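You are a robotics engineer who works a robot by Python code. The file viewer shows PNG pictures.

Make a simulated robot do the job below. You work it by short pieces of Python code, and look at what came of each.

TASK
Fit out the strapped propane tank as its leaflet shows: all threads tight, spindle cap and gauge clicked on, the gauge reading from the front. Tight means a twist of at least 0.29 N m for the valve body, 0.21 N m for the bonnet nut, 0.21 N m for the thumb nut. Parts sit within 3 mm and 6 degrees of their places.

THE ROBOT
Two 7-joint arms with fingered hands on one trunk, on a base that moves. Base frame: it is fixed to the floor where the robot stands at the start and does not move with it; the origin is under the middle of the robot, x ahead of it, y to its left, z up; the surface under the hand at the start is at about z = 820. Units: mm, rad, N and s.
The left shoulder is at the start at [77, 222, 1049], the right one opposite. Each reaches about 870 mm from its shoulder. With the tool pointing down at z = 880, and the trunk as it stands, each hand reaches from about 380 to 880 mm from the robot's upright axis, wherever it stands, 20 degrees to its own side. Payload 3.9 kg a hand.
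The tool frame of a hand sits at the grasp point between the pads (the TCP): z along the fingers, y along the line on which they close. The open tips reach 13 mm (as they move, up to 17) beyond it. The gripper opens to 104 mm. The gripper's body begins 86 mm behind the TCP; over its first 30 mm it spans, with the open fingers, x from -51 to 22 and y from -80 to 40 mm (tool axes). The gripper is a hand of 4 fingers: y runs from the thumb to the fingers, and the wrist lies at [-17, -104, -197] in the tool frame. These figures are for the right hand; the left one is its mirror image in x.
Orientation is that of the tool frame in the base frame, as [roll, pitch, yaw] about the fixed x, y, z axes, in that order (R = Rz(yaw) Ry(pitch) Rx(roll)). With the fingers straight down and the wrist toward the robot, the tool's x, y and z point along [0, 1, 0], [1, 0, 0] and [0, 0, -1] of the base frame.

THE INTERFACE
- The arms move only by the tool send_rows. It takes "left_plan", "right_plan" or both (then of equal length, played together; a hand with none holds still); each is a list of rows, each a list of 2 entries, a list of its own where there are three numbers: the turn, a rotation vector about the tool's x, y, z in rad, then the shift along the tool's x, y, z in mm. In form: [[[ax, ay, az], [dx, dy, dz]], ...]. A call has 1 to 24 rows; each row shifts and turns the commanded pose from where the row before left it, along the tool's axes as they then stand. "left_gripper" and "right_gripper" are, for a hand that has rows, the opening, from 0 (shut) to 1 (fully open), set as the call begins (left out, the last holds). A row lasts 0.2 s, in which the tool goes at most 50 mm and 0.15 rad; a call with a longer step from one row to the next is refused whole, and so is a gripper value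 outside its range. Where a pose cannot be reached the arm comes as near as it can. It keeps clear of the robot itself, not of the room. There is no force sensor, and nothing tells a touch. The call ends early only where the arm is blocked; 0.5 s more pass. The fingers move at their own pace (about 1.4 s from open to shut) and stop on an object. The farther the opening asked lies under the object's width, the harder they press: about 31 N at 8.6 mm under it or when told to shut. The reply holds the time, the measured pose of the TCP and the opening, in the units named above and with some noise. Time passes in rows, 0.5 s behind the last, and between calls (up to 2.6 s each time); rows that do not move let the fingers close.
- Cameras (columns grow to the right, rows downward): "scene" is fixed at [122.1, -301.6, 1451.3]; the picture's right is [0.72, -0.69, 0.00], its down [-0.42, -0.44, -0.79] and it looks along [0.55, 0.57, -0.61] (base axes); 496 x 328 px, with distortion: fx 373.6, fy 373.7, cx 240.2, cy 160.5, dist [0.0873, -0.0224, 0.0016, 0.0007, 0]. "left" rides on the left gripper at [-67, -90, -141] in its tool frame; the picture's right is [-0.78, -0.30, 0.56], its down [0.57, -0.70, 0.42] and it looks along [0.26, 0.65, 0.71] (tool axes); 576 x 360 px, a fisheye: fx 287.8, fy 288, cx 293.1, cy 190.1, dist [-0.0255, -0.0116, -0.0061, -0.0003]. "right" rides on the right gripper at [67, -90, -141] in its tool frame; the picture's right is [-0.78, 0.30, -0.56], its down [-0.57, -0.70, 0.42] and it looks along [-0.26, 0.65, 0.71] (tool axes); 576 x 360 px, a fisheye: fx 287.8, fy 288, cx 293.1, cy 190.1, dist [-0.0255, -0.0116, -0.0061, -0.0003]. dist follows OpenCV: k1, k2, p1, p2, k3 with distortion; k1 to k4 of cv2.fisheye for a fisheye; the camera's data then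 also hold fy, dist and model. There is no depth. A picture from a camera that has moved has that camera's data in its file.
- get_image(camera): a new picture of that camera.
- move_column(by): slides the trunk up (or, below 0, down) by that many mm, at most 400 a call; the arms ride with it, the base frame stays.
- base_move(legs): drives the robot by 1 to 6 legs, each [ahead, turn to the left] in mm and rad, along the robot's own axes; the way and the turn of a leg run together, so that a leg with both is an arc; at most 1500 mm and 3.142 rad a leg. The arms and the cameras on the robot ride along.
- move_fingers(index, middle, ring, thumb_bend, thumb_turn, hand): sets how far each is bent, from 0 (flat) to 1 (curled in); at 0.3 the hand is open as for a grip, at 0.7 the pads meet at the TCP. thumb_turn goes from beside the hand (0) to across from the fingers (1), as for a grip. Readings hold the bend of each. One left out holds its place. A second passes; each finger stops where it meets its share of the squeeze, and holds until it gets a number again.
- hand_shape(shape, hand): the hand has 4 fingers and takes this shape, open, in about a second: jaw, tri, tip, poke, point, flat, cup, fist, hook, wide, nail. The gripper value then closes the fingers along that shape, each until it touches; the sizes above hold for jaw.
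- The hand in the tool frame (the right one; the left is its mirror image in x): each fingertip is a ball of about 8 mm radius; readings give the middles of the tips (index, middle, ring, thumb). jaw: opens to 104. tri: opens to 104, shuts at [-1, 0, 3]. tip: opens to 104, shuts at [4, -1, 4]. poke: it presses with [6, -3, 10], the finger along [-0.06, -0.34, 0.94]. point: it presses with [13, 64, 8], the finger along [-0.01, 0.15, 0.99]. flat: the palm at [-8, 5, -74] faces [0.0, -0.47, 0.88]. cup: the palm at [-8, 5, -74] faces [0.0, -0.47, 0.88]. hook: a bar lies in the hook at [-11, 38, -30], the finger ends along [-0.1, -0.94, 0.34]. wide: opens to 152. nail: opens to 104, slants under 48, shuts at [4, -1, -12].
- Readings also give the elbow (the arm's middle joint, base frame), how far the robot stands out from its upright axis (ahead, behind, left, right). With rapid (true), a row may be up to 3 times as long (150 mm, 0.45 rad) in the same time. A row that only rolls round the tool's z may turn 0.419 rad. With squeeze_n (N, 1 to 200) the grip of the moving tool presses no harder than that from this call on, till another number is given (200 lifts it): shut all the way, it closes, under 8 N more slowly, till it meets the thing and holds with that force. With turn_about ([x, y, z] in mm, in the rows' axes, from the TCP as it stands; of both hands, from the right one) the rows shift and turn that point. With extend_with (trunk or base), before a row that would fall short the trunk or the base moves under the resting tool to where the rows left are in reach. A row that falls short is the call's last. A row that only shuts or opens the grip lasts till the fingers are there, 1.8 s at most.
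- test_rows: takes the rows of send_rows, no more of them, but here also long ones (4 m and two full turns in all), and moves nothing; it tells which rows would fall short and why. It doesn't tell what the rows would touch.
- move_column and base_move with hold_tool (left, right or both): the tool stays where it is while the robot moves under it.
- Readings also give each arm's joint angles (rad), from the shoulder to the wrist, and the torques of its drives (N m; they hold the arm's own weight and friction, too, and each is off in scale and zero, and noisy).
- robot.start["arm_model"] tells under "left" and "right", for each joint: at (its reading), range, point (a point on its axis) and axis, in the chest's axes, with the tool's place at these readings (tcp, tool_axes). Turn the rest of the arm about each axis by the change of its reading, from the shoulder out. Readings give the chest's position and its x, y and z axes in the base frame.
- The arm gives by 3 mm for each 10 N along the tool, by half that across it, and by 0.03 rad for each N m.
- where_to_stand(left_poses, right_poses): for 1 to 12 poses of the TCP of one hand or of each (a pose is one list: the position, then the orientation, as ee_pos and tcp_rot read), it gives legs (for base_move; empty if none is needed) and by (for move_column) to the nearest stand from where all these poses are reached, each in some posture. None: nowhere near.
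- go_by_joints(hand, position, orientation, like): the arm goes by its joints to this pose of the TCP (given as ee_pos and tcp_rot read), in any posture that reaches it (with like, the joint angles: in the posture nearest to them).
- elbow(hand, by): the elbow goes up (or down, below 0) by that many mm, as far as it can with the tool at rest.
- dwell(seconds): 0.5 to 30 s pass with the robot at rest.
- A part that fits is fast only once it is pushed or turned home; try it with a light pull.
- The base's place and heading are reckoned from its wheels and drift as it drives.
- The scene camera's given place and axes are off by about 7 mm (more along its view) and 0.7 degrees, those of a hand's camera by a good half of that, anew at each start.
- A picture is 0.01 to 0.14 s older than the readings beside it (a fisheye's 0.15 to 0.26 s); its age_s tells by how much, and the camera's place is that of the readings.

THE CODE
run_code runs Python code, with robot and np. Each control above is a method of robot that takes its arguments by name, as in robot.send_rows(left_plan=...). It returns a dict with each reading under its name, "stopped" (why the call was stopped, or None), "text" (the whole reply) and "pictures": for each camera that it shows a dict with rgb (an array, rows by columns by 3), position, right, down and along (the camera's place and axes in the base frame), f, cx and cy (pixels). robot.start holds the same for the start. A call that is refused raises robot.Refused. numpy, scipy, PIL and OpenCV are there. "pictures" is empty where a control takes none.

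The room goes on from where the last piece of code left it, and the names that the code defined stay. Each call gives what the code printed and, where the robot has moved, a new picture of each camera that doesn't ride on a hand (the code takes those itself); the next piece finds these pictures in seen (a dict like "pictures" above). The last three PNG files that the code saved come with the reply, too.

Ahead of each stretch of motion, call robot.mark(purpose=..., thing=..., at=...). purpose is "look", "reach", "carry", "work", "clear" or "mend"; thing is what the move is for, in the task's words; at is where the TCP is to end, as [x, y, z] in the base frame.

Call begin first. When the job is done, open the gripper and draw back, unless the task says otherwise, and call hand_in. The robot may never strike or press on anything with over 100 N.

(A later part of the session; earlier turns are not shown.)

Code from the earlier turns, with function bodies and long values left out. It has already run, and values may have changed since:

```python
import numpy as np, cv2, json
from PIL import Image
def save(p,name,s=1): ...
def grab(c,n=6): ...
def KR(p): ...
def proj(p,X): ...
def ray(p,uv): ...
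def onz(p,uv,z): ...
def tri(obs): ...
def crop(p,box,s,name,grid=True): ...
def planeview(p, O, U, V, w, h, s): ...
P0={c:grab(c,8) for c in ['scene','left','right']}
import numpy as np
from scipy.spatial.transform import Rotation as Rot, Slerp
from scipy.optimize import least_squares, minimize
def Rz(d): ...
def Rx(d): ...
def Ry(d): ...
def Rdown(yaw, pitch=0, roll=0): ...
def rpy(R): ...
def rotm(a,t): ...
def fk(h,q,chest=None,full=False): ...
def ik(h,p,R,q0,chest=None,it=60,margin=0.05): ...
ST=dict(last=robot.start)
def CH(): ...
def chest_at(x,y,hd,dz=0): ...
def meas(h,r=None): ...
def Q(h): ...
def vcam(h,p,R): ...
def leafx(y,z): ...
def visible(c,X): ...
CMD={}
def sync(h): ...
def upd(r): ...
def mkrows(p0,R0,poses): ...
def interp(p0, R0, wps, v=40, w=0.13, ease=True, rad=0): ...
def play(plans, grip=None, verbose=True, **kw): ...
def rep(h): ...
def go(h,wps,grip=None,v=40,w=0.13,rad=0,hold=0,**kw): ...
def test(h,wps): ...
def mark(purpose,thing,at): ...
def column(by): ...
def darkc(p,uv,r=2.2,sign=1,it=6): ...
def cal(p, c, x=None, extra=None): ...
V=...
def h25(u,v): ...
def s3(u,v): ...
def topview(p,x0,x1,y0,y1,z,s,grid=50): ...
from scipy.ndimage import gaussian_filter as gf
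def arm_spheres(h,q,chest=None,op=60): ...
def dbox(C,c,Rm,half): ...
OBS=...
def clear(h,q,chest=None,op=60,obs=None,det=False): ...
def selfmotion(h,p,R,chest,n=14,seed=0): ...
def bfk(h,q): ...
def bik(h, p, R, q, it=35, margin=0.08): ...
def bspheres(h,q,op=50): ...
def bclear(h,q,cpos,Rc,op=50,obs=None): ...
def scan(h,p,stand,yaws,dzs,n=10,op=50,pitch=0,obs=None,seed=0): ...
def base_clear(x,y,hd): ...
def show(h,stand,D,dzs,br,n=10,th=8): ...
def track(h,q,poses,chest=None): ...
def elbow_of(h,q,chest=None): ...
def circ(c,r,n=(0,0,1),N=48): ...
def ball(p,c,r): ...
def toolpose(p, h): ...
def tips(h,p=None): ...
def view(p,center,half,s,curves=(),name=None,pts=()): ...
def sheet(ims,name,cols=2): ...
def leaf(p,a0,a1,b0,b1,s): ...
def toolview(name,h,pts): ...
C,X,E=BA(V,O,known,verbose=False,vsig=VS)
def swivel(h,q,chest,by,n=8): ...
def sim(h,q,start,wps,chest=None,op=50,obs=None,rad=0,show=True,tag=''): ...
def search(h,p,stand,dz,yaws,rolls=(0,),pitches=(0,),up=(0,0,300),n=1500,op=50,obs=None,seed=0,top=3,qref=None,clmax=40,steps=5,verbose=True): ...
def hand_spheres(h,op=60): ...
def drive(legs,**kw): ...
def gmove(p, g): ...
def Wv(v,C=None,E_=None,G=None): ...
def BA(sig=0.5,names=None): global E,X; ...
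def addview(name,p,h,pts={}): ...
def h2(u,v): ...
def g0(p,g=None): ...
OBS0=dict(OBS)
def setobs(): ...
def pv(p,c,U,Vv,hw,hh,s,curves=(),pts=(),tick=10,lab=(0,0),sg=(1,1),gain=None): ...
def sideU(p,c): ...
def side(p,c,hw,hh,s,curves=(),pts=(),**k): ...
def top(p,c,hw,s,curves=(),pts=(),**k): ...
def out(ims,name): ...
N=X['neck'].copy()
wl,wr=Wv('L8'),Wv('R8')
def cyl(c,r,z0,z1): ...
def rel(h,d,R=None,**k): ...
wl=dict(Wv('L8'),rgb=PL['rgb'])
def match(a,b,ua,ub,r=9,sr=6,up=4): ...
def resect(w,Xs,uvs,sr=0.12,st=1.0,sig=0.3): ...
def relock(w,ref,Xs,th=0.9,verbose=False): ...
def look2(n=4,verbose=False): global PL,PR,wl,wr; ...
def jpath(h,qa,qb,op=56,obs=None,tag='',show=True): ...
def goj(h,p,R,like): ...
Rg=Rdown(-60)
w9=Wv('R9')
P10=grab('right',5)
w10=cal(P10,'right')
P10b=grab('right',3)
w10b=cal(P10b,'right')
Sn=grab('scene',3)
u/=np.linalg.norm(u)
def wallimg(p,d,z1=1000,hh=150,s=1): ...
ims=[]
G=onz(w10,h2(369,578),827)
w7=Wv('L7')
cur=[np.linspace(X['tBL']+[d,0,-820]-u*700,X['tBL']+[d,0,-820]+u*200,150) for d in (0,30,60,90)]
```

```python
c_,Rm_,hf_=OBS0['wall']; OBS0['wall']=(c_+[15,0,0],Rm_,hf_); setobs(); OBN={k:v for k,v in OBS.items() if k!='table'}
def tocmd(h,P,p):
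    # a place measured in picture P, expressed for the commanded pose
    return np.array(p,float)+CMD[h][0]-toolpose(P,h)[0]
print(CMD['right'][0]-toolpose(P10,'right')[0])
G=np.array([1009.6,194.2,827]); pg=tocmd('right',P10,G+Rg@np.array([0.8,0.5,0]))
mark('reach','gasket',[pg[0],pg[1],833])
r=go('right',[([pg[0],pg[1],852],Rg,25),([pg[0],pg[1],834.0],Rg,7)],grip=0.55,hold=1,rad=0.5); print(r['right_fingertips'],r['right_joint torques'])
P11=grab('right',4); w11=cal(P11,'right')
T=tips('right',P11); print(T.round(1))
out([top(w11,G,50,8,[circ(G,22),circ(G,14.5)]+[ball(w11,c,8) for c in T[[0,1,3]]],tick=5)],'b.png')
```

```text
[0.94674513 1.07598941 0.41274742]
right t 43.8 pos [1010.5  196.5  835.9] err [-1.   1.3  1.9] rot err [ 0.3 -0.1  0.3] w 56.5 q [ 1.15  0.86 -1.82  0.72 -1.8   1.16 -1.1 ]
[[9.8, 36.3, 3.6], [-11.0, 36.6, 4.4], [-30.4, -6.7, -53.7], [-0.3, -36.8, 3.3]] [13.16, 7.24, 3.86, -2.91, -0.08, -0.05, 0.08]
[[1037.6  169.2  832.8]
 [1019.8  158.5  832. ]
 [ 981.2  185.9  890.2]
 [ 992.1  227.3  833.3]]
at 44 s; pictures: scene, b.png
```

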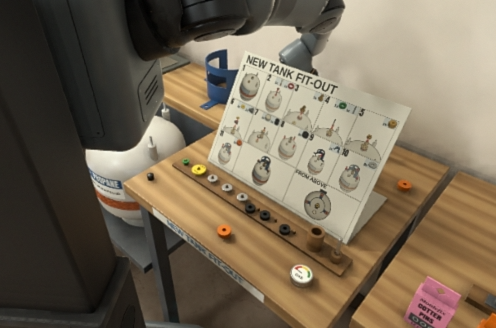

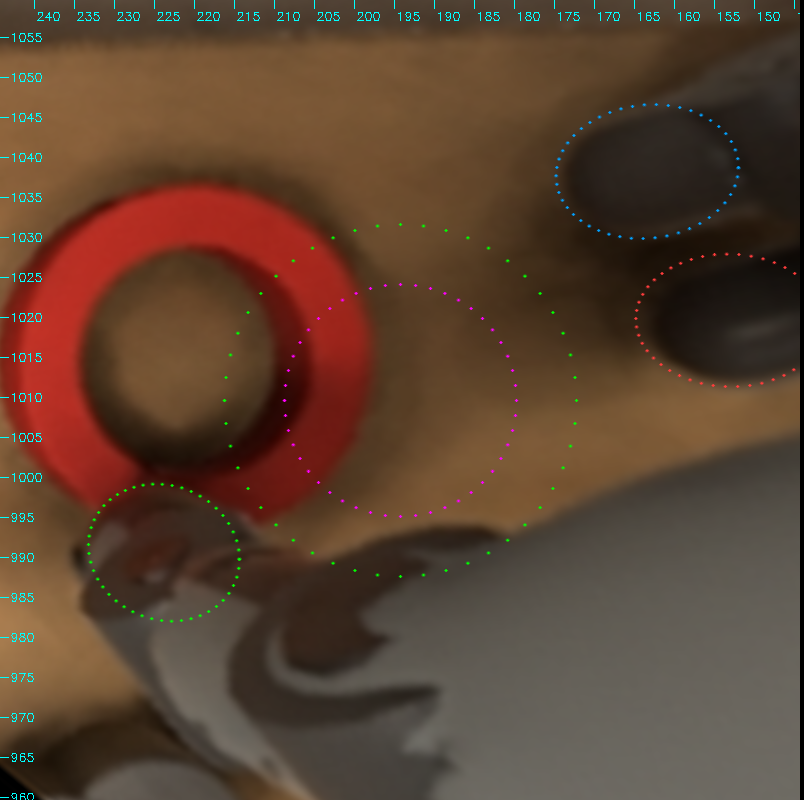

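```python
mark('mend','gasket',[1015,220,850])
r=go('right',[(CMD['right'][0]+[0,0,12],Rg,8),([1014.5,220.5,850],Rg,15)],hold=2,rad=0.5)
P12=grab('right',4); w12=cal(P12,'right'); G=np.array([1014.5,220,827])
out([top(w12,G,50,8,[circ(G,22),circ(G,14.5)],tick=5)],'b.png')
```

```text
right t 45.2 pos [1014.   219.8  850. ] err [-0.5 -0.7  0. ] rot err [ 0.1 -0.1  0.2] w 56.5 q [ 1.18  0.81 -1.81  0.68 -1.8   1.2  -1.12]
at 45 s; pictures: scene, b.png
```

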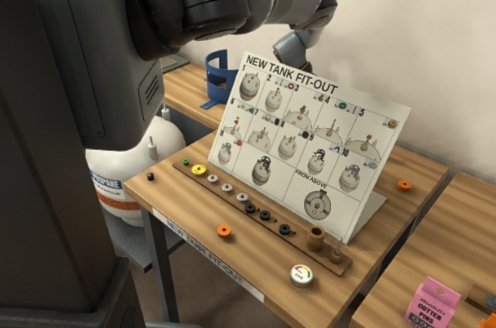

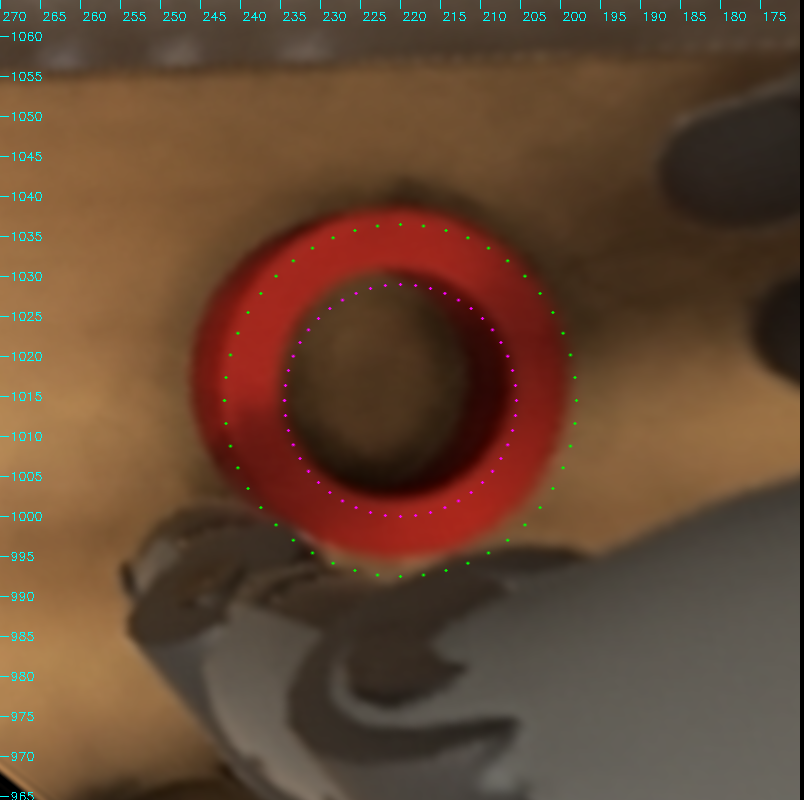

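```python
G=np.array([1016.8,221,827]); pg=tocmd('right',P12,G+Rg@np.array([0.5,0,0])); print(pg)
mark('reach','gasket',[pg[0],pg[1],833])
r=go('right',[([pg[0],pg[1],843],Rg,8),([pg[0],pg[1],833.3],Rg,6)]); print(r['right_joint torques'])
r=rel('right',[0,0,0],grip=0.0,squeeze_n=7); print(r['right_fingertips'],r['right_joint torques'])
P13=grab('right',4); w13=cal(P13,'right'); T=tips('right',P13); print(T.round(1))
out([top(w13,G,50,8,[circ(G,22),circ(G,14.5)]+[ball(w13,c,8) for c in T[[0,1,3]]],tick=5)],'b.png')
```

```text
[1016.45647865  221.42668463  828.51812502]
right t 46.3 pos [1016.2  221.8  833.5] err [-0.3  0.4  0.2] rot err [ 0.1 -0.1  0.2] w 56.5 q [ 1.14  0.75 -1.8   0.58 -1.79  1.18 -1.15]
[15.61, 6.99, 3.39, -3.72, -0.25, 0.05, 0.15]
right t 47.6 pos [1016.   221.9  833.7] err [-0.5  0.5  0.4] rot err [ 0.1 -0.1  0.2] w 37.6 q [ 1.14  0.75 -1.8   0.58 -1.79  1.18 -1.15]
[[9.1, 26.5, 4.3], [-11.3, 25.0, 3.4], [-30.4, -6.7, -53.7], [0.4, -28.7, 2.8]] [15.85, 7.32, 3.52, -3.52, -0.17, 0.1, 0.08]
[[1038.2  202.2  829.3]
 [1019.8  193.3  830.1]
 [ 987.2  211.1  887.1]
 [1002.9  245.6  830.7]]
at 48 s; pictures: scene, b.png
```

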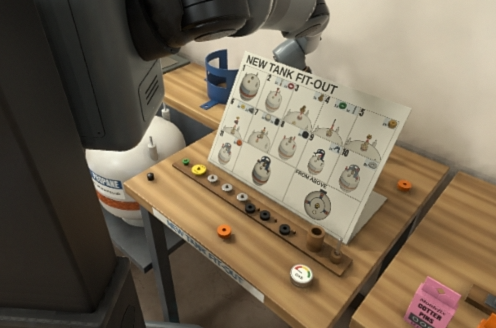

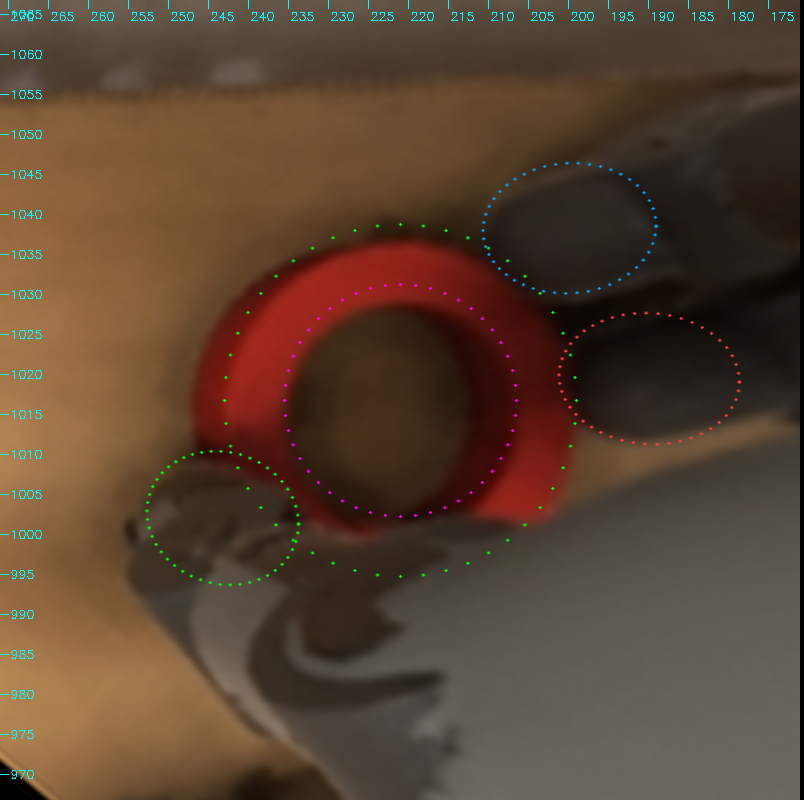

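```python
mark('carry','gasket',[N[0],N[1],836])
r=go('right',[(CMD['right'][0]+[0,0,16],Rg,8),([1000,210,900],Rg,20)]); print(r['right_fingertips'])
P14=grab('right',4)
def toolcam(P,h): 
    t=dict(V['TR' if h=='right' else 'TL'][0]); t['rgb']=P['rgb']; return cal(t,h)
def intool(P,h,z,hw=40,s=9,curves=(),c=(0,0)):
    return pv(toolcam(P,h),[c[0],c[1],z],[-1,0,0],[0,1,0],hw,hw,s,curves,tick=5,lab=(c[0],c[1]),sg=(-1,1))
out([intool(P13,'right',6.5,curves=[circ([0,0,6.5],22)]),intool(P14,'right',6.5,curves=[circ([0,0,6.5],22)])],'a.png')
```

```text
right t 49.3 pos [1000.6  210.   899.8] err [ 0.6  0.  -0.2] rot err [ 0.1 -0.2  0.2] w 27.3 q [ 1.28  1.   -1.83  0.98 -1.82  1.28 -1.03]
[[10.1, 21.2, 3.9], [-10.8, 19.9, 3.9], [-30.1, -4.3, -64.0], [0.2, -23.3, 3.3]]
at 49 s; pictures: scene, a.png
```

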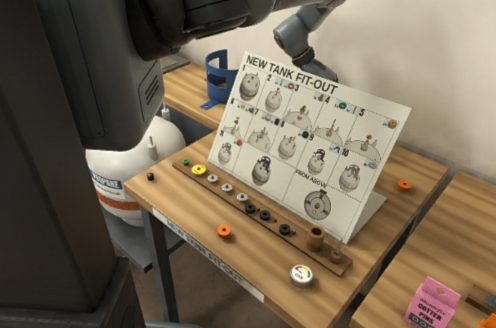

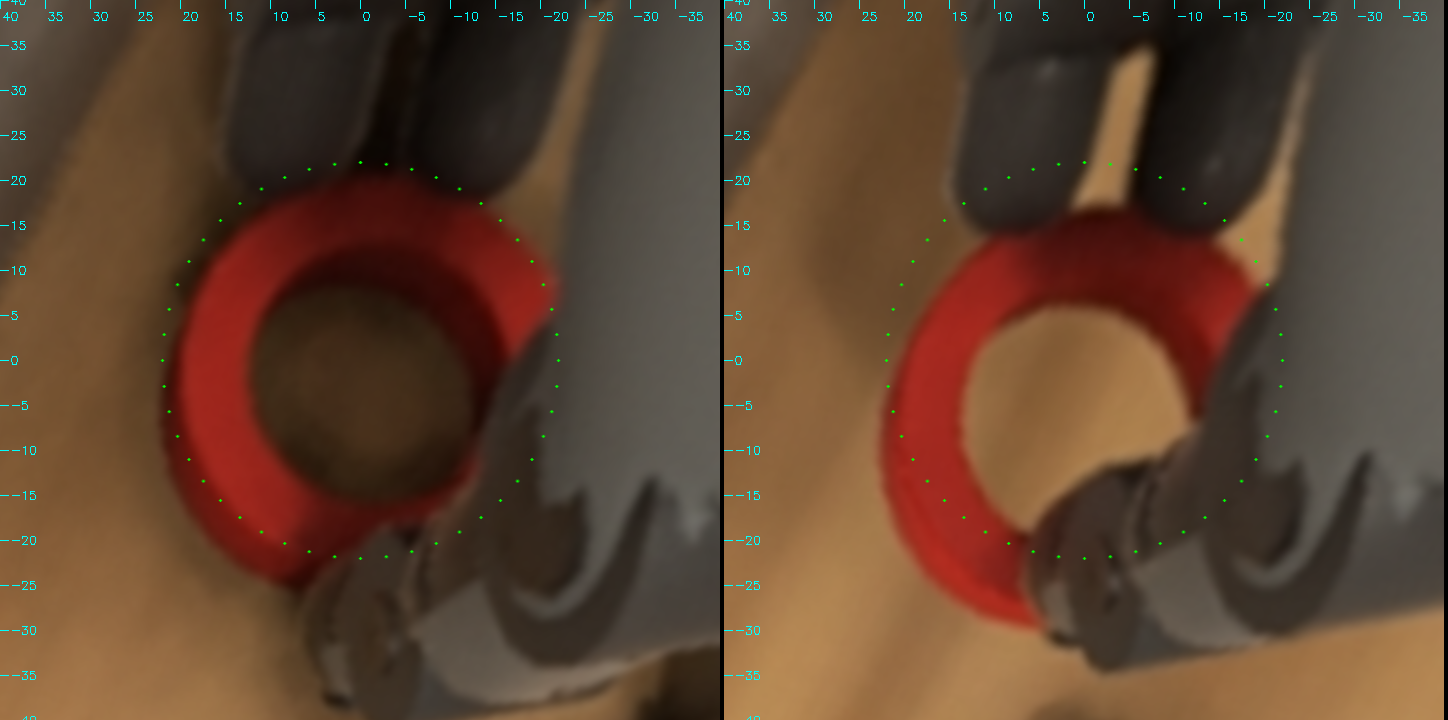

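```python
r=go('right',[([965,200,1000],Rg,25)]); print(r['right_fingertips'])
P15=grab('right',4)
out([intool(P14,'right',12,curves=[circ([-1,-2,12],22),circ([-1,-2,12],14.5)]),intool(P15,'right',12,curves=[circ([-1,-2,12],22),circ([-1,-2,12],14.5)])],'a.png')
```

```text
right t 51.0 pos [ 965.6  202.1 1001.1] err [0.6 2.1 1.1] rot err [ 0.1 -0.2  0.3] w 27.3 q [ 1.5   1.26 -1.87  1.36 -1.82  1.44 -0.97]
[[10.1, 21.2, 3.9], [-10.8, 19.9, 3.9], [-30.1, -4.3, -64.0], [0.2, -23.3, 3.3]]
at 51 s; pictures: scene, a.png
```

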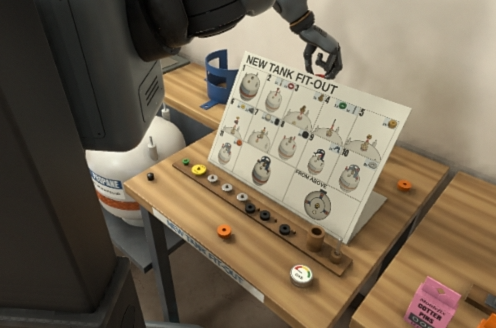

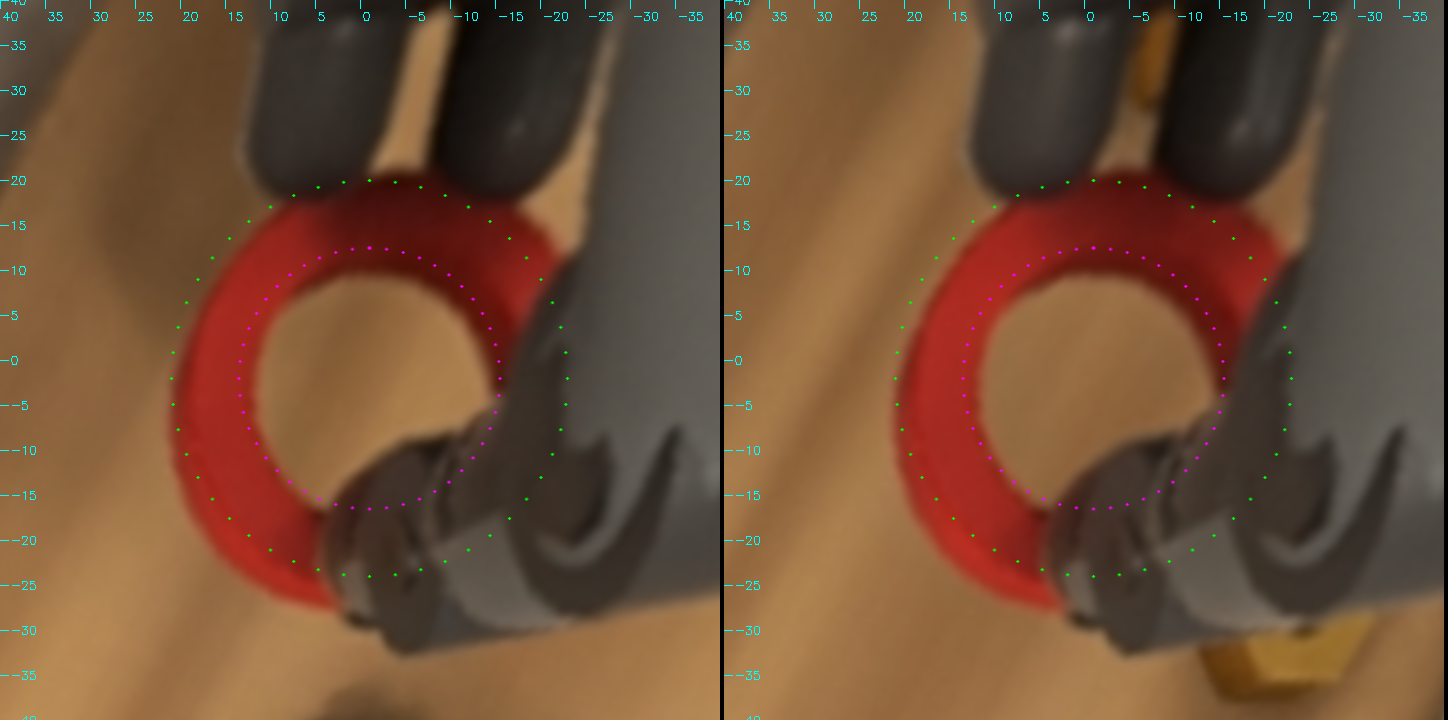

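```python
lib=r'''
def armgap(qs,h='right',op=50):
    o='left' if h=='right' else 'right'; ch=CH(); A,ra=bspheres(h,np.atleast_2d(qs),op); Bq,rb=bspheres(o,Q(o)[None],40)
    return (np.linalg.norm(A[:,:,None]-Bq[:,None],axis=3)-ra[:,None]-rb).min((1,2))
'''
open('lib16.py','w').write(lib); exec(lib)
for yw in (20,35,45):
    wp=[([930,270,1090],Rdown(-50)),([830,430,1110],Rdown(-25)),([650,590,1010],Rdown(yw-15)),([N[0],N[1],900],Rdown(yw))]
    q1,s1=sim('right',Q('right'),CMD['right'],wp,obs=OBN,rad=1.5,tag=str(yw)); print(armgap(q1))
q=q1
for yw in range(45,-100,-15):
    q,e=ik('right',np.array([N[0],N[1],870.]),Rdown(yw),q); print(yw,round(e,3),q.round(2),armgap(q).round())
```

```text
20 err 0.000 lim 0.41(j6) clear 68 at 1/19 {'wall': (68, 22)} q [ 1.55  0.13 -1.79  1.18 -2.12  1.21 -1.21] elb [ 639.  312. 1291.] dq 0.09
[68.18248139]
35 err 0.000 lim 0.41(j6) clear 68 at 1/19 {'wall': (68, 22)} q [ 1.55  0.22 -1.79  1.29 -2.2   1.07 -1.37] elb [ 659.  296. 1297.] dq 0.08
[58.96452252]
45 err 0.000 lim 0.41(j6) clear 68 at 1/20 {'wall': (68, 22)} q [ 1.54  0.28 -1.79  1.34 -2.24  0.96 -1.5 ] elb [ 671.  285. 1299.] dq 0.07
[54.16690766]
45 0.0 [ 1.49  0.23 -1.82  1.27 -2.28  0.93 -1.48] [59.]
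30 0.0 [ 1.46  0.16 -1.78  1.19 -2.26  1.11 -1.32] [64.]
15 0.0 [ 1.44  0.07 -1.74  1.07 -2.21  1.27 -1.19] [70.]
0 0.0 [ 1.41 -0.02 -1.69  0.9  -2.17  1.4  -1.07] [47.]
-15 0.001 [ 1.38 -0.14 -1.64  0.68 -2.13  1.5  -0.98] [18.]
-30 0.0 [ 1.35 -0.31 -1.58  0.34 -2.1   1.57 -0.93] [-8.]
-45 0.156 [ 1.35 -0.35 -1.46  0.08 -2.02  1.57 -0.92] [14.]
-60 0.148 [ 1.36 -0.35 -1.54  0.08 -1.87  1.63 -0.69] [31.]
-75 0.176 [ 1.33 -0.35 -1.14  0.08 -2.2   1.68 -0.47] [49.]
-90 0.294 [ 1.26 -0.35 -0.48  0.08 -2.81  1.8  -0.27] [44.]
at 51 s; pictures: none, as the robot has not moved
```

```python
wp=[([930,270,1090],Rdown(-48)),([830,430,1110],Rdown(-15)),([650,590,1010],Rdown(50)),([N[0],N[1],920],Rdown(70)),([N[0],N[1],886],None,15)]
q1,s1=sim('right',Q('right'),CMD['right'],wp,obs=OBN,rad=1.5); print(armgap(q1))
q=q1
for yw in range(70,170,15):
    q,e=ik('right',np.array([N[0],N[1],870.]),Rdown(yw),q); print(yw,round(e,3),q.round(2),armgap(q).round())
r=go('right',wp,v=35,rad=1.5,hold=1); print(r['right_fingertips'])
look2()
out([side(wl,N+[0,0,15],40,40,8,[circ(N,13.7)],tick=5),top(wr,N+[0,0,10],40,8,[circ(N+[0,0,10],13)],tick=5)],'a.png')
```

```text
err 0.000 lim 0.44(j6) clear 65 at 23/23 {'tank': (65, 20)} q [ 1.47  0.38 -1.79  1.35 -2.22  0.64 -1.96] elb [ 692.  259. 1288.] dq 0.11
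[50.35115962]
70 0.0 [ 1.45  0.35 -1.8   1.31 -2.25  0.62 -1.95] [54.]
85 0.0 [ 1.49  0.37 -1.91  1.25 -1.94  0.37 -2.39] [56.]
100 0.176 [ 1.55  0.39 -2.07  1.2  -1.47  0.18 -2.95] [56.]
115 0.363 [ 1.68  0.37 -2.21  1.24 -1.54  0.02 -2.95] [57.]
130 0.0 [ 1.79 -0.03 -2.51  0.95 -2.5  -0.58 -1.74] [43.]
145 0.0 [ 1.72 -0.08 -2.52  0.78 -2.65 -0.8  -1.81] [45.]
160 0.0 [ 1.6  -0.15 -2.51  0.51 -2.81 -1.06 -1.89] [51.]
right t 57.0 pos [601.5 615.7 886. ] err [-1.   0.6  0. ] rot err [0.3 0.1 0. ] w 27.5 q [ 1.46  0.38 -1.79  1.34 -2.23  0.64 -1.96]
[[9.0, 19.9, 4.1], [-10.8, 19.9, 3.9], [-30.1, -4.3, -64.0], [0.2, -23.3, 3.3]]
at 57 s; pictures: scene, a.png
```

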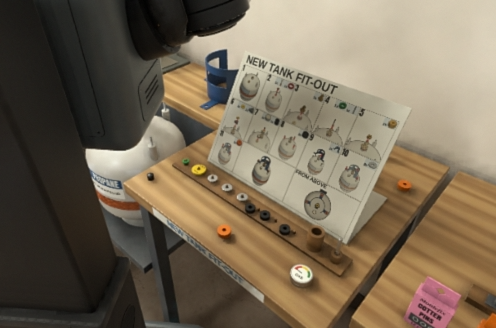

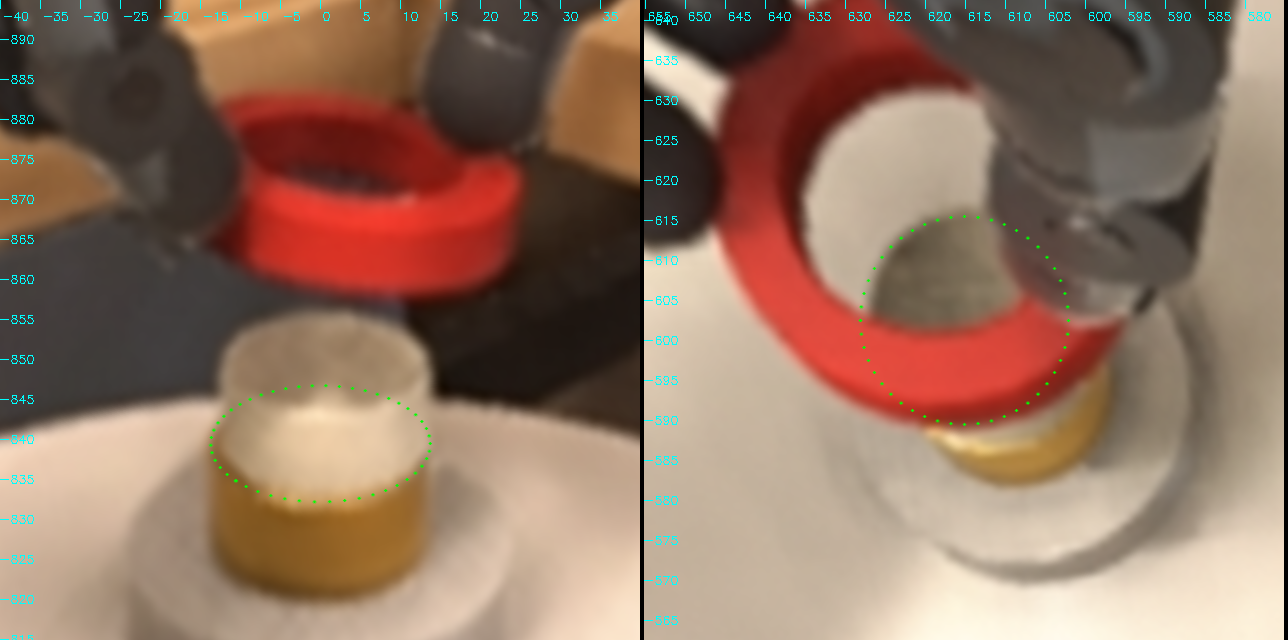

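```python
lib=r'''
from scipy.spatial import ConvexHull
def edgepts(w,c,Rmm,score,th,up=4,allc=False):
    uv=proj(w,c)[0]; rr=int(Rmm*300/np.linalg.norm(np.array(c)-w['position'])); x0,y0=int(uv[0]-rr),int(uv[1]-rr)
    im=crop(w,(x0,y0,x0+2*rr,y0+2*rr),up,None,False).astype(float); s=score(im); m=(s>th).astype(np.uint8)
    n,lab,st,_=cv2.connectedComponentsWithStats(m)
    keep=[i for i in range(1,n) if st[i,4]>0.12*st[1:,4].max()]; m=np.isin(lab,keep).astype(np.uint8)
    cs,_=cv2.findContours(m,cv2.RETR_LIST,cv2.CHAIN_APPROX_NONE); P=np.vstack([a[:,0] for a in cs if len(a)>20])[::3].astype(float)
    P=P[(P.min(1)>1)&(P.max(1)<2*rr*up-2)]
    return P/up+[x0,y0]
def sdpoly(poly,P):
    eq=ConvexHull(poly).equations; return (P@eq[:,:2].T+eq[:,2]).max(1)
def axis_of(x): a=np.array([np.tan(np.radians(x[0])),np.tan(np.radians(x[1])),1]); return a/np.linalg.norm(a)
def ringres(w,P,c,n,R,r,hh):
    d=sdpoly(proj(w,np.vstack([circ(c+n*hh/2,R,n,36),circ(c-n*hh/2,R,n,36)])),P)
    if r:
        di=np.maximum(sdpoly(proj(w,circ(c+n*hh/2,r,n,36)),P),sdpoly(proj(w,circ(c-n*hh/2,r,n,36)),P)); d=np.where(np.abs(di)<np.abs(d),-di,d)
    return d
def fitring(obs,c0,R,r,hh,tilt=(0,0),st=15,ss=0.5,sp=(20,20,20),verbose=True):
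    x0=np.r_[c0,tilt,R,r,hh].astype(float); sg=np.r_[sp,st,st,ss,ss,ss]; x=x0.copy()
    for fs in (3,1.2,0.6):
        def f(x):
            d=np.concatenate([ringres(w,P,x[:3],axis_of(x[3:5]),x[5],x[6] if r else 0,x[7]) for w,P in obs])
            return np.r_[(x-x0)/sg*1.5,np.sign(d)*fs*np.sqrt(np.log1p((d/fs)**2))]
        x=least_squares(f,x,diff_step=None,x_scale=np.r_[1,1,1,3,3,1,1,1],max_nfev=30).x
    if verbose: print('fit c',x[:3].round(2),'tilt',x[3:5].round(1),'R,r,h',x[5:].round(2),'inl',[round(float((np.abs(ringres(w,P,x[:3],axis_of(x[3:5]),x[5],x[6] if r else 0,x[7]))<0.8).mean()),2) for w,P in obs])
    return x
def ringcurves(x):
    n=axis_of(x[3:5]); c=x[:3]; return [np.vstack([circ(c+n*x[7]/2,x[5],n),circ(c+n*x[7]/2,max(x[6],.1),n)]),np.vstack([circ(c-n*x[7]/2,x[5],n),circ(c-n*x[7]/2,max(x[6],.1),n)])]
def align(h,c,n,target,Rextra=None):
    # commanded pose that brings the held point c (axis n) to target, upright
    p,R=CMD[h]; ax=np.cross(n,[0,0,1.]); Rd=Rot.from_rotvec(ax/(np.linalg.norm(ax)+1e-12)*np.arcsin(np.linalg.norm(ax))).as_matrix()
    if Rextra is not None: Rd=Rextra@Rd
    return np.array(target,float)+Rd@(p-c),Rd@R
red=lambda im:(im[...,0]-im[...,1])/(im[...,0]+im[...,1]+15)
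'''
open('lib17.py','w').write(lib); exec(lib)
c0=np.array([N[0]-1,N[1]-2,872])
obs=[(w_,edgepts(w_,c0,38,red,0.40)) for w_ in (wl,wr)]
xr=fitring(obs,c0,22,14.5,8)
out([side(wl,N+[0,0,15],40,40,8,ringcurves(xr),tick=5),top(wr,N+[0,0,30],40,8,ringcurves(xr),tick=5)],'a.png')
```

```text
fit c [604.28 611.58 870.32] tilt [-4.  -6.4] R,r,h [21.48 15.57  7.47] inl [0.48, 0.8]
at 57 s; pictures: a.png
```

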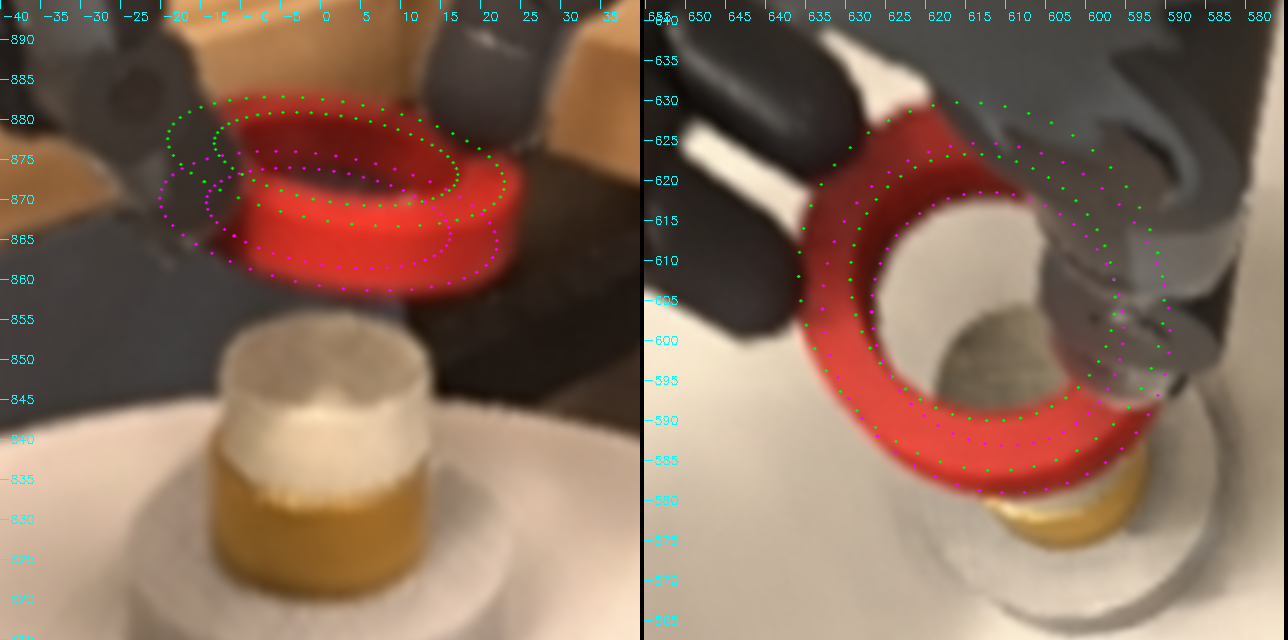

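```python
lib=r'''
def frame(n):
    a=np.cross(n,[1,0,0.001]);a/=np.linalg.norm(a);return np.array([a,np.cross(n,a),n]).T
def tubepts(w,c,n,tubes,occ=None,step=1.6):
    F=frame(n); cam=(w['position']-c)@F; P=[];T=[]
    for tb in tubes:
        R,r,z0,z1=tb[:4]; fl=tb[4] if len(tb)>4 else 'tbs'
        for rr,z in ([(R,z1),(r,z1)] if 't' in fl else [])+([(R,z0),(r,z0)] if 'b' in fl else []):
            if rr<=0: continue
            t=np.linspace(0,2*np.pi,max(12,int(6.28*rr/step)),endpoint=False); P.append(np.c_[rr*np.cos(t),rr*np.sin(t),0*t+z]);T.append(np.c_[-np.sin(t),np.cos(t),0*t])
        if 's' in fl:
            a=np.arctan2(cam[1],cam[0]); b=np.arccos(min(1,R/np.hypot(cam[0],cam[1]))); zz=np.arange(z0+1,z1-0.9,step)
            for s_ in (-1,1): P.append(np.c_[0*zz+R*np.cos(a+s_*b),0*zz+R*np.sin(a+s_*b),zz]);T.append(np.tile([0,0,1.],(len(zz),1)))
    P=np.vstack(P);T=np.vstack(T); d=cam-P; d/=np.linalg.norm(d,axis=1)[:,None]
    Y=P[:,None]+d[:,None]*np.r_[np.arange(.5,20,.5),np.arange(20,120,1.5)][:,None]; rho=np.hypot(Y[...,0],Y[...,1]); vis=np.ones(len(P),bool)
    for tb in tubes:
        R,r,z0,z1=tb[:4]; vis&=~((rho<R-.15)&(rho>r+.15 if r>0 else True)&(Y[...,2]>z0+.1)&(Y[...,2]<z1-.1)).any(1)
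    if occ is not None:
        Pw=c+P@F.T; dw=d@F.T
        for cc,rr in zip(*occ):
            t=np.maximum(((cc-Pw)*dw).sum(1),0); vis&=np.linalg.norm(Pw+dw*t[:,None]-cc,axis=1)>rr
    return P[vis],T[vis]
def findedges(w,Pw,Tw,sr,minstr=6):
    u=proj(w,Pw); t=proj(w,Pw+0.2*Tw)-u; t/=np.linalg.norm(t,axis=1)[:,None]+1e-9; nn=np.c_[-t[:,1],t[:,0]]
    s=np.arange(-sr-.5,sr+.51,.25); im=w['rgb'].astype(np.float32); acc=0
    for k in (-.7,0,.7):
        G_=u[:,None]+nn[:,None]*s[:,None]+t[:,None]*k; acc=acc+cv2.remap(im,G_[...,0].astype(np.float32),G_[...,1].astype(np.float32),cv2.INTER_CUBIC)/3
    g=np.linalg.norm(acc[:,4:]-acc[:,:-4],axis=2); s=s[2:-2]; gw=g*np.exp(-(s/(1.3*sr))**2)
    pk=np.zeros_like(g,bool); pk[:,1:-1]=(g[:,1:-1]>=g[:,:-2])&(g[:,1:-1]>=g[:,2:]); i=np.where(pk,gw,0).argmax(1); k=np.arange(len(g)); ok=pk[k,i]&(g[k,i]>minstr); i=np.clip(i,1,len(s)-2)
    den=g[k,i-1]-2*g[k,i]+g[k,i+1]; off=s[i]+0.25*np.clip(0.5*(g[k,i-1]-g[k,i+1])/np.where(np.abs(den)<1e-6,-1,den),-1,1)
    ok&=(u[:,0]>2)&(u[:,0]<w['rgb'].shape[1]-3)&(u[:,1]>2)&(u[:,1]<w['rgb'].shape[0]-3)
    return u+nn*off[:,None],nn,np.where(ok,np.minimum(g[k,i]/35,1),0)
def rob(d,fs): return np.sign(d)*fs*np.sqrt(np.log1p((d/fs)**2))
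def fingers(h,P=None,w=None):
    t,R=toolpose(P,h) if P is not None else meas(h); tp=np.array(ST['last'][h+'_fingertips']); s=1 if h=='right' else -1; Cs=[];Rs=[]
    for i in (0,1):
        k=np.array([tp[i][0]+2*s,40,-52]); 
        for a in np.linspace(0,1,7): Cs.append(tp[i]+(k-tp[i])*a+[0,6*np.sin(np.pi*a),0]);Rs.append(8.5+3*a)
    k=np.array([0,-30+0.15*tp[3][1],-55])
    for a in np.linspace(0,1,7): Cs.append(tp[3]+(k-tp[3])*a);Rs.append(8.8+8*a)
    Cs.append([0,-25,-78]);Rs.append(21)
    return t+np.array(Cs)@R.T,np.array(Rs)
def fittube(ws,c0,tubes,tilt=(0,0),st=8,sp=(6,6,6),occ=None,srs=(4,3,2,1.5,1.5),free=0.3,verbose=True):
    x0=np.r_[c0,tilt,0].astype(float); sg=np.r_[sp,st,st,free]; x=x0.copy()
    for sr in srs:
        D=[]
        for w in ws:
            n=axis_of(x[3:5]); F=frame(n); P,T=tubepts(w,x[:3],n,tubes,occ); u,nn,wt=findedges(w,x[:3]+P@F.T,T@F.T,sr); D.append((w,P,u,nn,wt))
        def res(x):
            F=frame(axis_of(x[3:5])); o=[]
            for w,P,u,nn,wt in D:
                Pr=P.copy(); Pr[:,:2]*=1+x[5]/np.hypot(P[:,0],P[:,1])[:,None]; o.append(((proj(w,x[:3]+Pr@F.T)-u)*nn).sum(1))
            return o
        x=least_squares(lambda x:np.concatenate([(x-x0)/sg]+[rob(d,sr/3)*a[4] for d,a in zip(res(x),D)]),x,max_nfev=15).x
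    if verbose: print('fit c',x[:3].round(2),'tilt',x[3:5].round(1),'dR %.2f'%x[5],'inl',['%d/%d'%(((np.abs(d)<.6)&(a[4]>0)).sum(),len(d)) for d,a in zip(res(x),D)])
    return x
def tubecurve(w,x,tubes,occ=None):
    n=axis_of(x[3:5]) if len(x)>3 else np.array([0,0,1.]); return np.array(x[:3])+tubepts(w,np.array(x[:3]),n,tubes,occ)[0]@frame(n).T
def lock(w,models,occ=None,srs=(4,3,2,1.5),sr_=0.12,st=1.2,verbose=True):
    x=np.zeros(6); z=np.array([0,0,1.]); F=frame(z)
    for sr in srs:
        w2=cal(w,'left',x); PT=[(c,tubepts(w2,c,z,tb,occ)) for c,tb in models]
        Pw=np.vstack([c+a[0]@F.T for c,a in PT]); u,nn,wt=findedges(w2,Pw,np.vstack([a[1]@F.T for c,a in PT]),sr)
        rs=lambda x:((proj(cal(w,'left',x),Pw)-u)*nn).sum(1)
        x=least_squares(lambda x:np.r_[x/np.array([sr_]*3+[st]*3),rob(rs(x),sr/3)*wt],x,max_nfev=15).x
    if verbose: print('lock',x.round(2),'inl %d/%d'%(((np.abs(rs(x))<.6)&(wt>0)).sum(),len(wt)))
    return cal(w,'left',x)
'''
open('lib18.py','w').write(lib); exec(lib)
w8=[Wv('L8'),Wv('R8'),Wv('R7')]
TB={'neck':[(13.7,10.3,-13,0),(24,0,-22,-13,'ts')],'gpin':[(3.5,0,-8,0),(15,0,-18,-8,'ts')],'stL':[(3,0,-22,0),(10,0,-45,-22,'ts')]}
TB['stB']=TB['stR']=TB['stL']
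ims=[]
for n in TB:
    x=fittube(w8,X[n],TB[n],st=0.01); ims+=[view(w_,x[:3]-[0,0,14],30,5,[tubecurve(w_,x,TB[n])]) for w_ in w8]
sheet(ims,'a.png',6)
```

```text
fit c [602.79 614.75 840.04] tilt [-0.  0.] dR -0.10 inl ['153/219', '166/257', '193/257']
fit c [521.54 611.04 820.45] tilt [ 0. -0.] dR 0.47 inl ['34/98', '51/99', '57/98']
fit c [575.9  740.67 842.86] tilt [ 0. -0.] dR 0.23 inl ['48/109', '37/109', '48/109']
fit c [731.18 618.13 842.15] tilt [0. 0.] dR 0.24 inl ['55/108', '31/108', '49/108']
fit c [582.8  489.06 843.19] tilt [ 0. -0.] dR 0.20 inl ['52/108', '0/112', '64/112']
at 57 s; pictures: a.png
```

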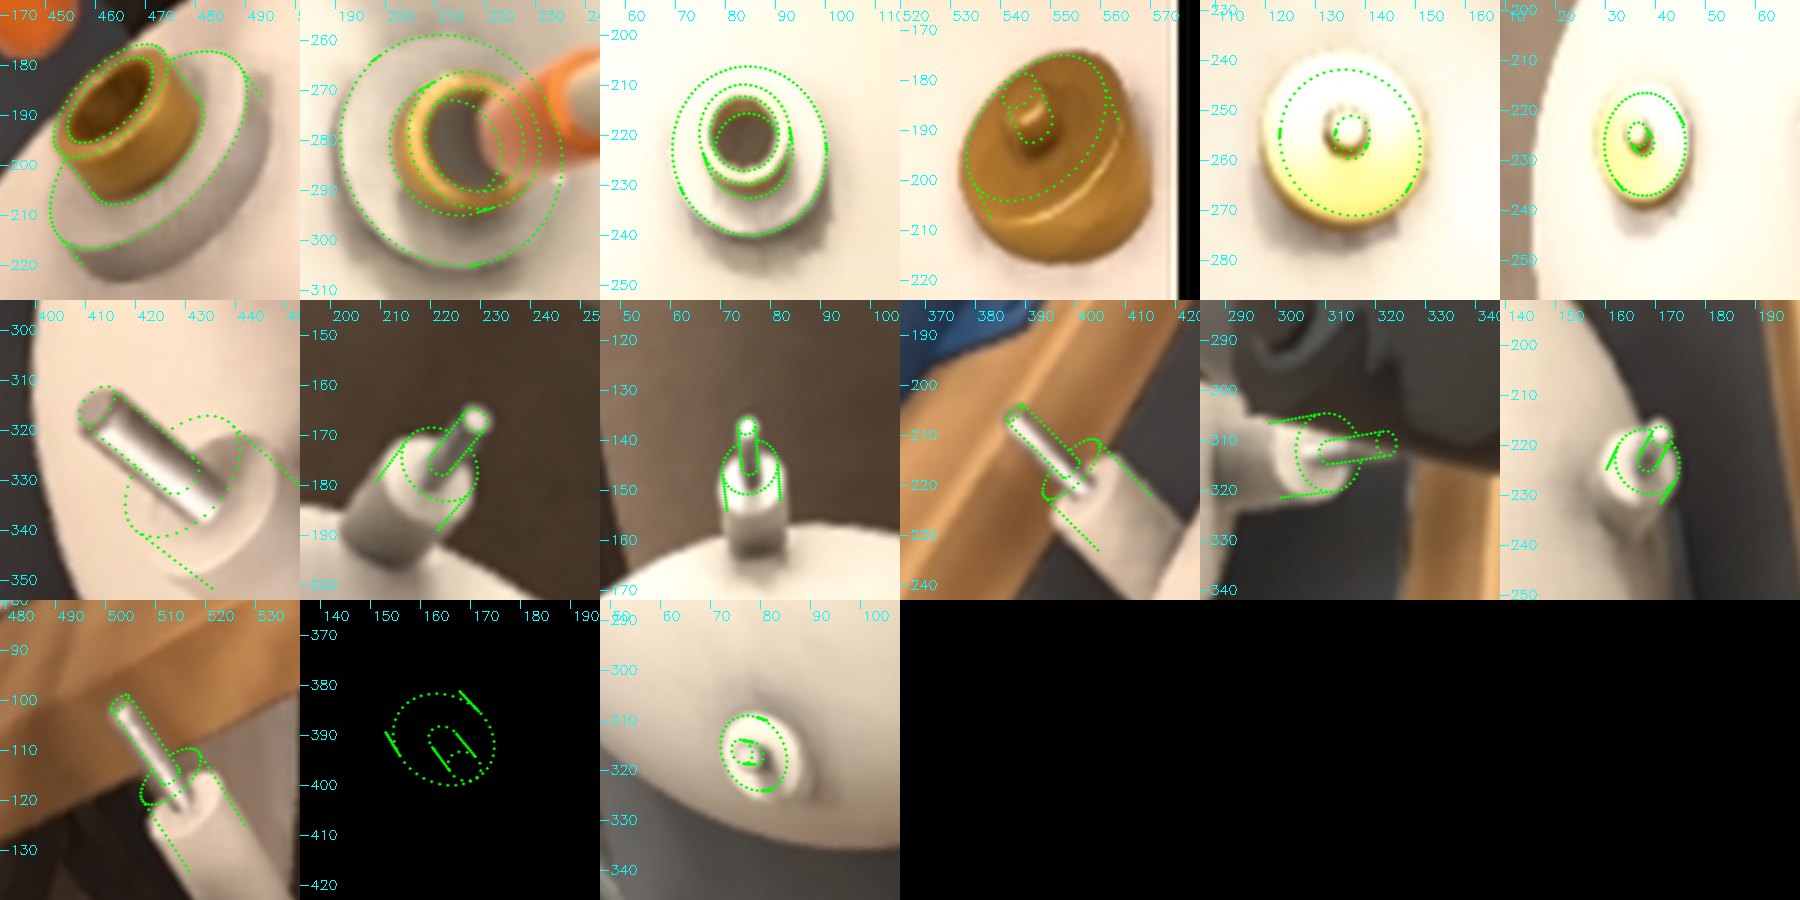

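```python
TB['gpin']=[(4,0,-8,0),(18,0,-18,-8,'ts')]; TB['stL']=TB['stB']=TB['stR']=[(3,0,-27,0),(10,0,-45,-27,'ts')]
ims=[]; TX={}
for n in TB:
    x=fittube(w8,X[n],TB[n],st=0.01); TX[n]=x[:3]; ims+=[view(w_,x[:3]-[0,0,14],30,5,[tubecurve(w_,x,TB[n])]) for w_ in w8]
sheet(ims,'b.png',6)
N=TX['neck'].copy()
def tankmodels(stack): return [(TX[n],TB[n]) for n in ('gpin','stL','stB','stR')]+[(N,stack)]
STACK=[(13.7,0,-13,0),(24,0,-22,-13,'ts'),(13,0,0,10,'ts')]
occ=fingers('right',PR)
wl=lock(wl,tankmodels(STACK),occ,st=.5); wr=lock(wr,tankmodels(STACK),(np.vstack([occ[0],xr[:3]]),np.r_[occ[1],23]))
RING=[(22,14.5,-4,4)]
xr2=fittube([wl,wr],xr[:3]-[1,1,0],RING,xr[3:5],occ=occ)
out([side(wl,N+[0,0,15],40,40,8,[tubecurve(wl,xr2,RING,occ),tubecurve(wl,N,STACK)],tick=5),top(wr,N+[0,0,20],45,7,[tubecurve(wr,xr2,RING,occ),tubecurve(wr,N,STACK)],tick=5)],'a.png')
```

```text
fit c [602.79 614.75 840.04] tilt [-0.  0.] dR -0.10 inl ['153/219', '166/257', '193/257']
fit c [520.52 612.43 819.43] tilt [-0.  0.] dR 0.01 inl ['93/114', '86/113', '46/114']
fit c [576.08 740.66 842.23] tilt [-0.  0.] dR 0.31 inl ['52/109', '45/109', '61/109']
fit c [731.73 617.67 840.03] tilt [-0.  0.] dR 0.42 inl ['71/108', '44/108', '53/108']
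fit c [582.37 489.16 840.89] tilt [ 0. -0.] dR 0.22 inl ['70/108', '0/109', '76/112']
lock [-0.01  0.01 -0.03  0.15  0.11  0.04] inl 440/659
lock [-0.02 -0.09 -0.02 -0.89 -0.07 -0.89] inl 209/450
fit c [602.65 611.22 870.52] tilt [-4.  -7.4] dR 0.06 inl ['109/146', '102/116']
at 57 s; pictures: b.png, a.png
```

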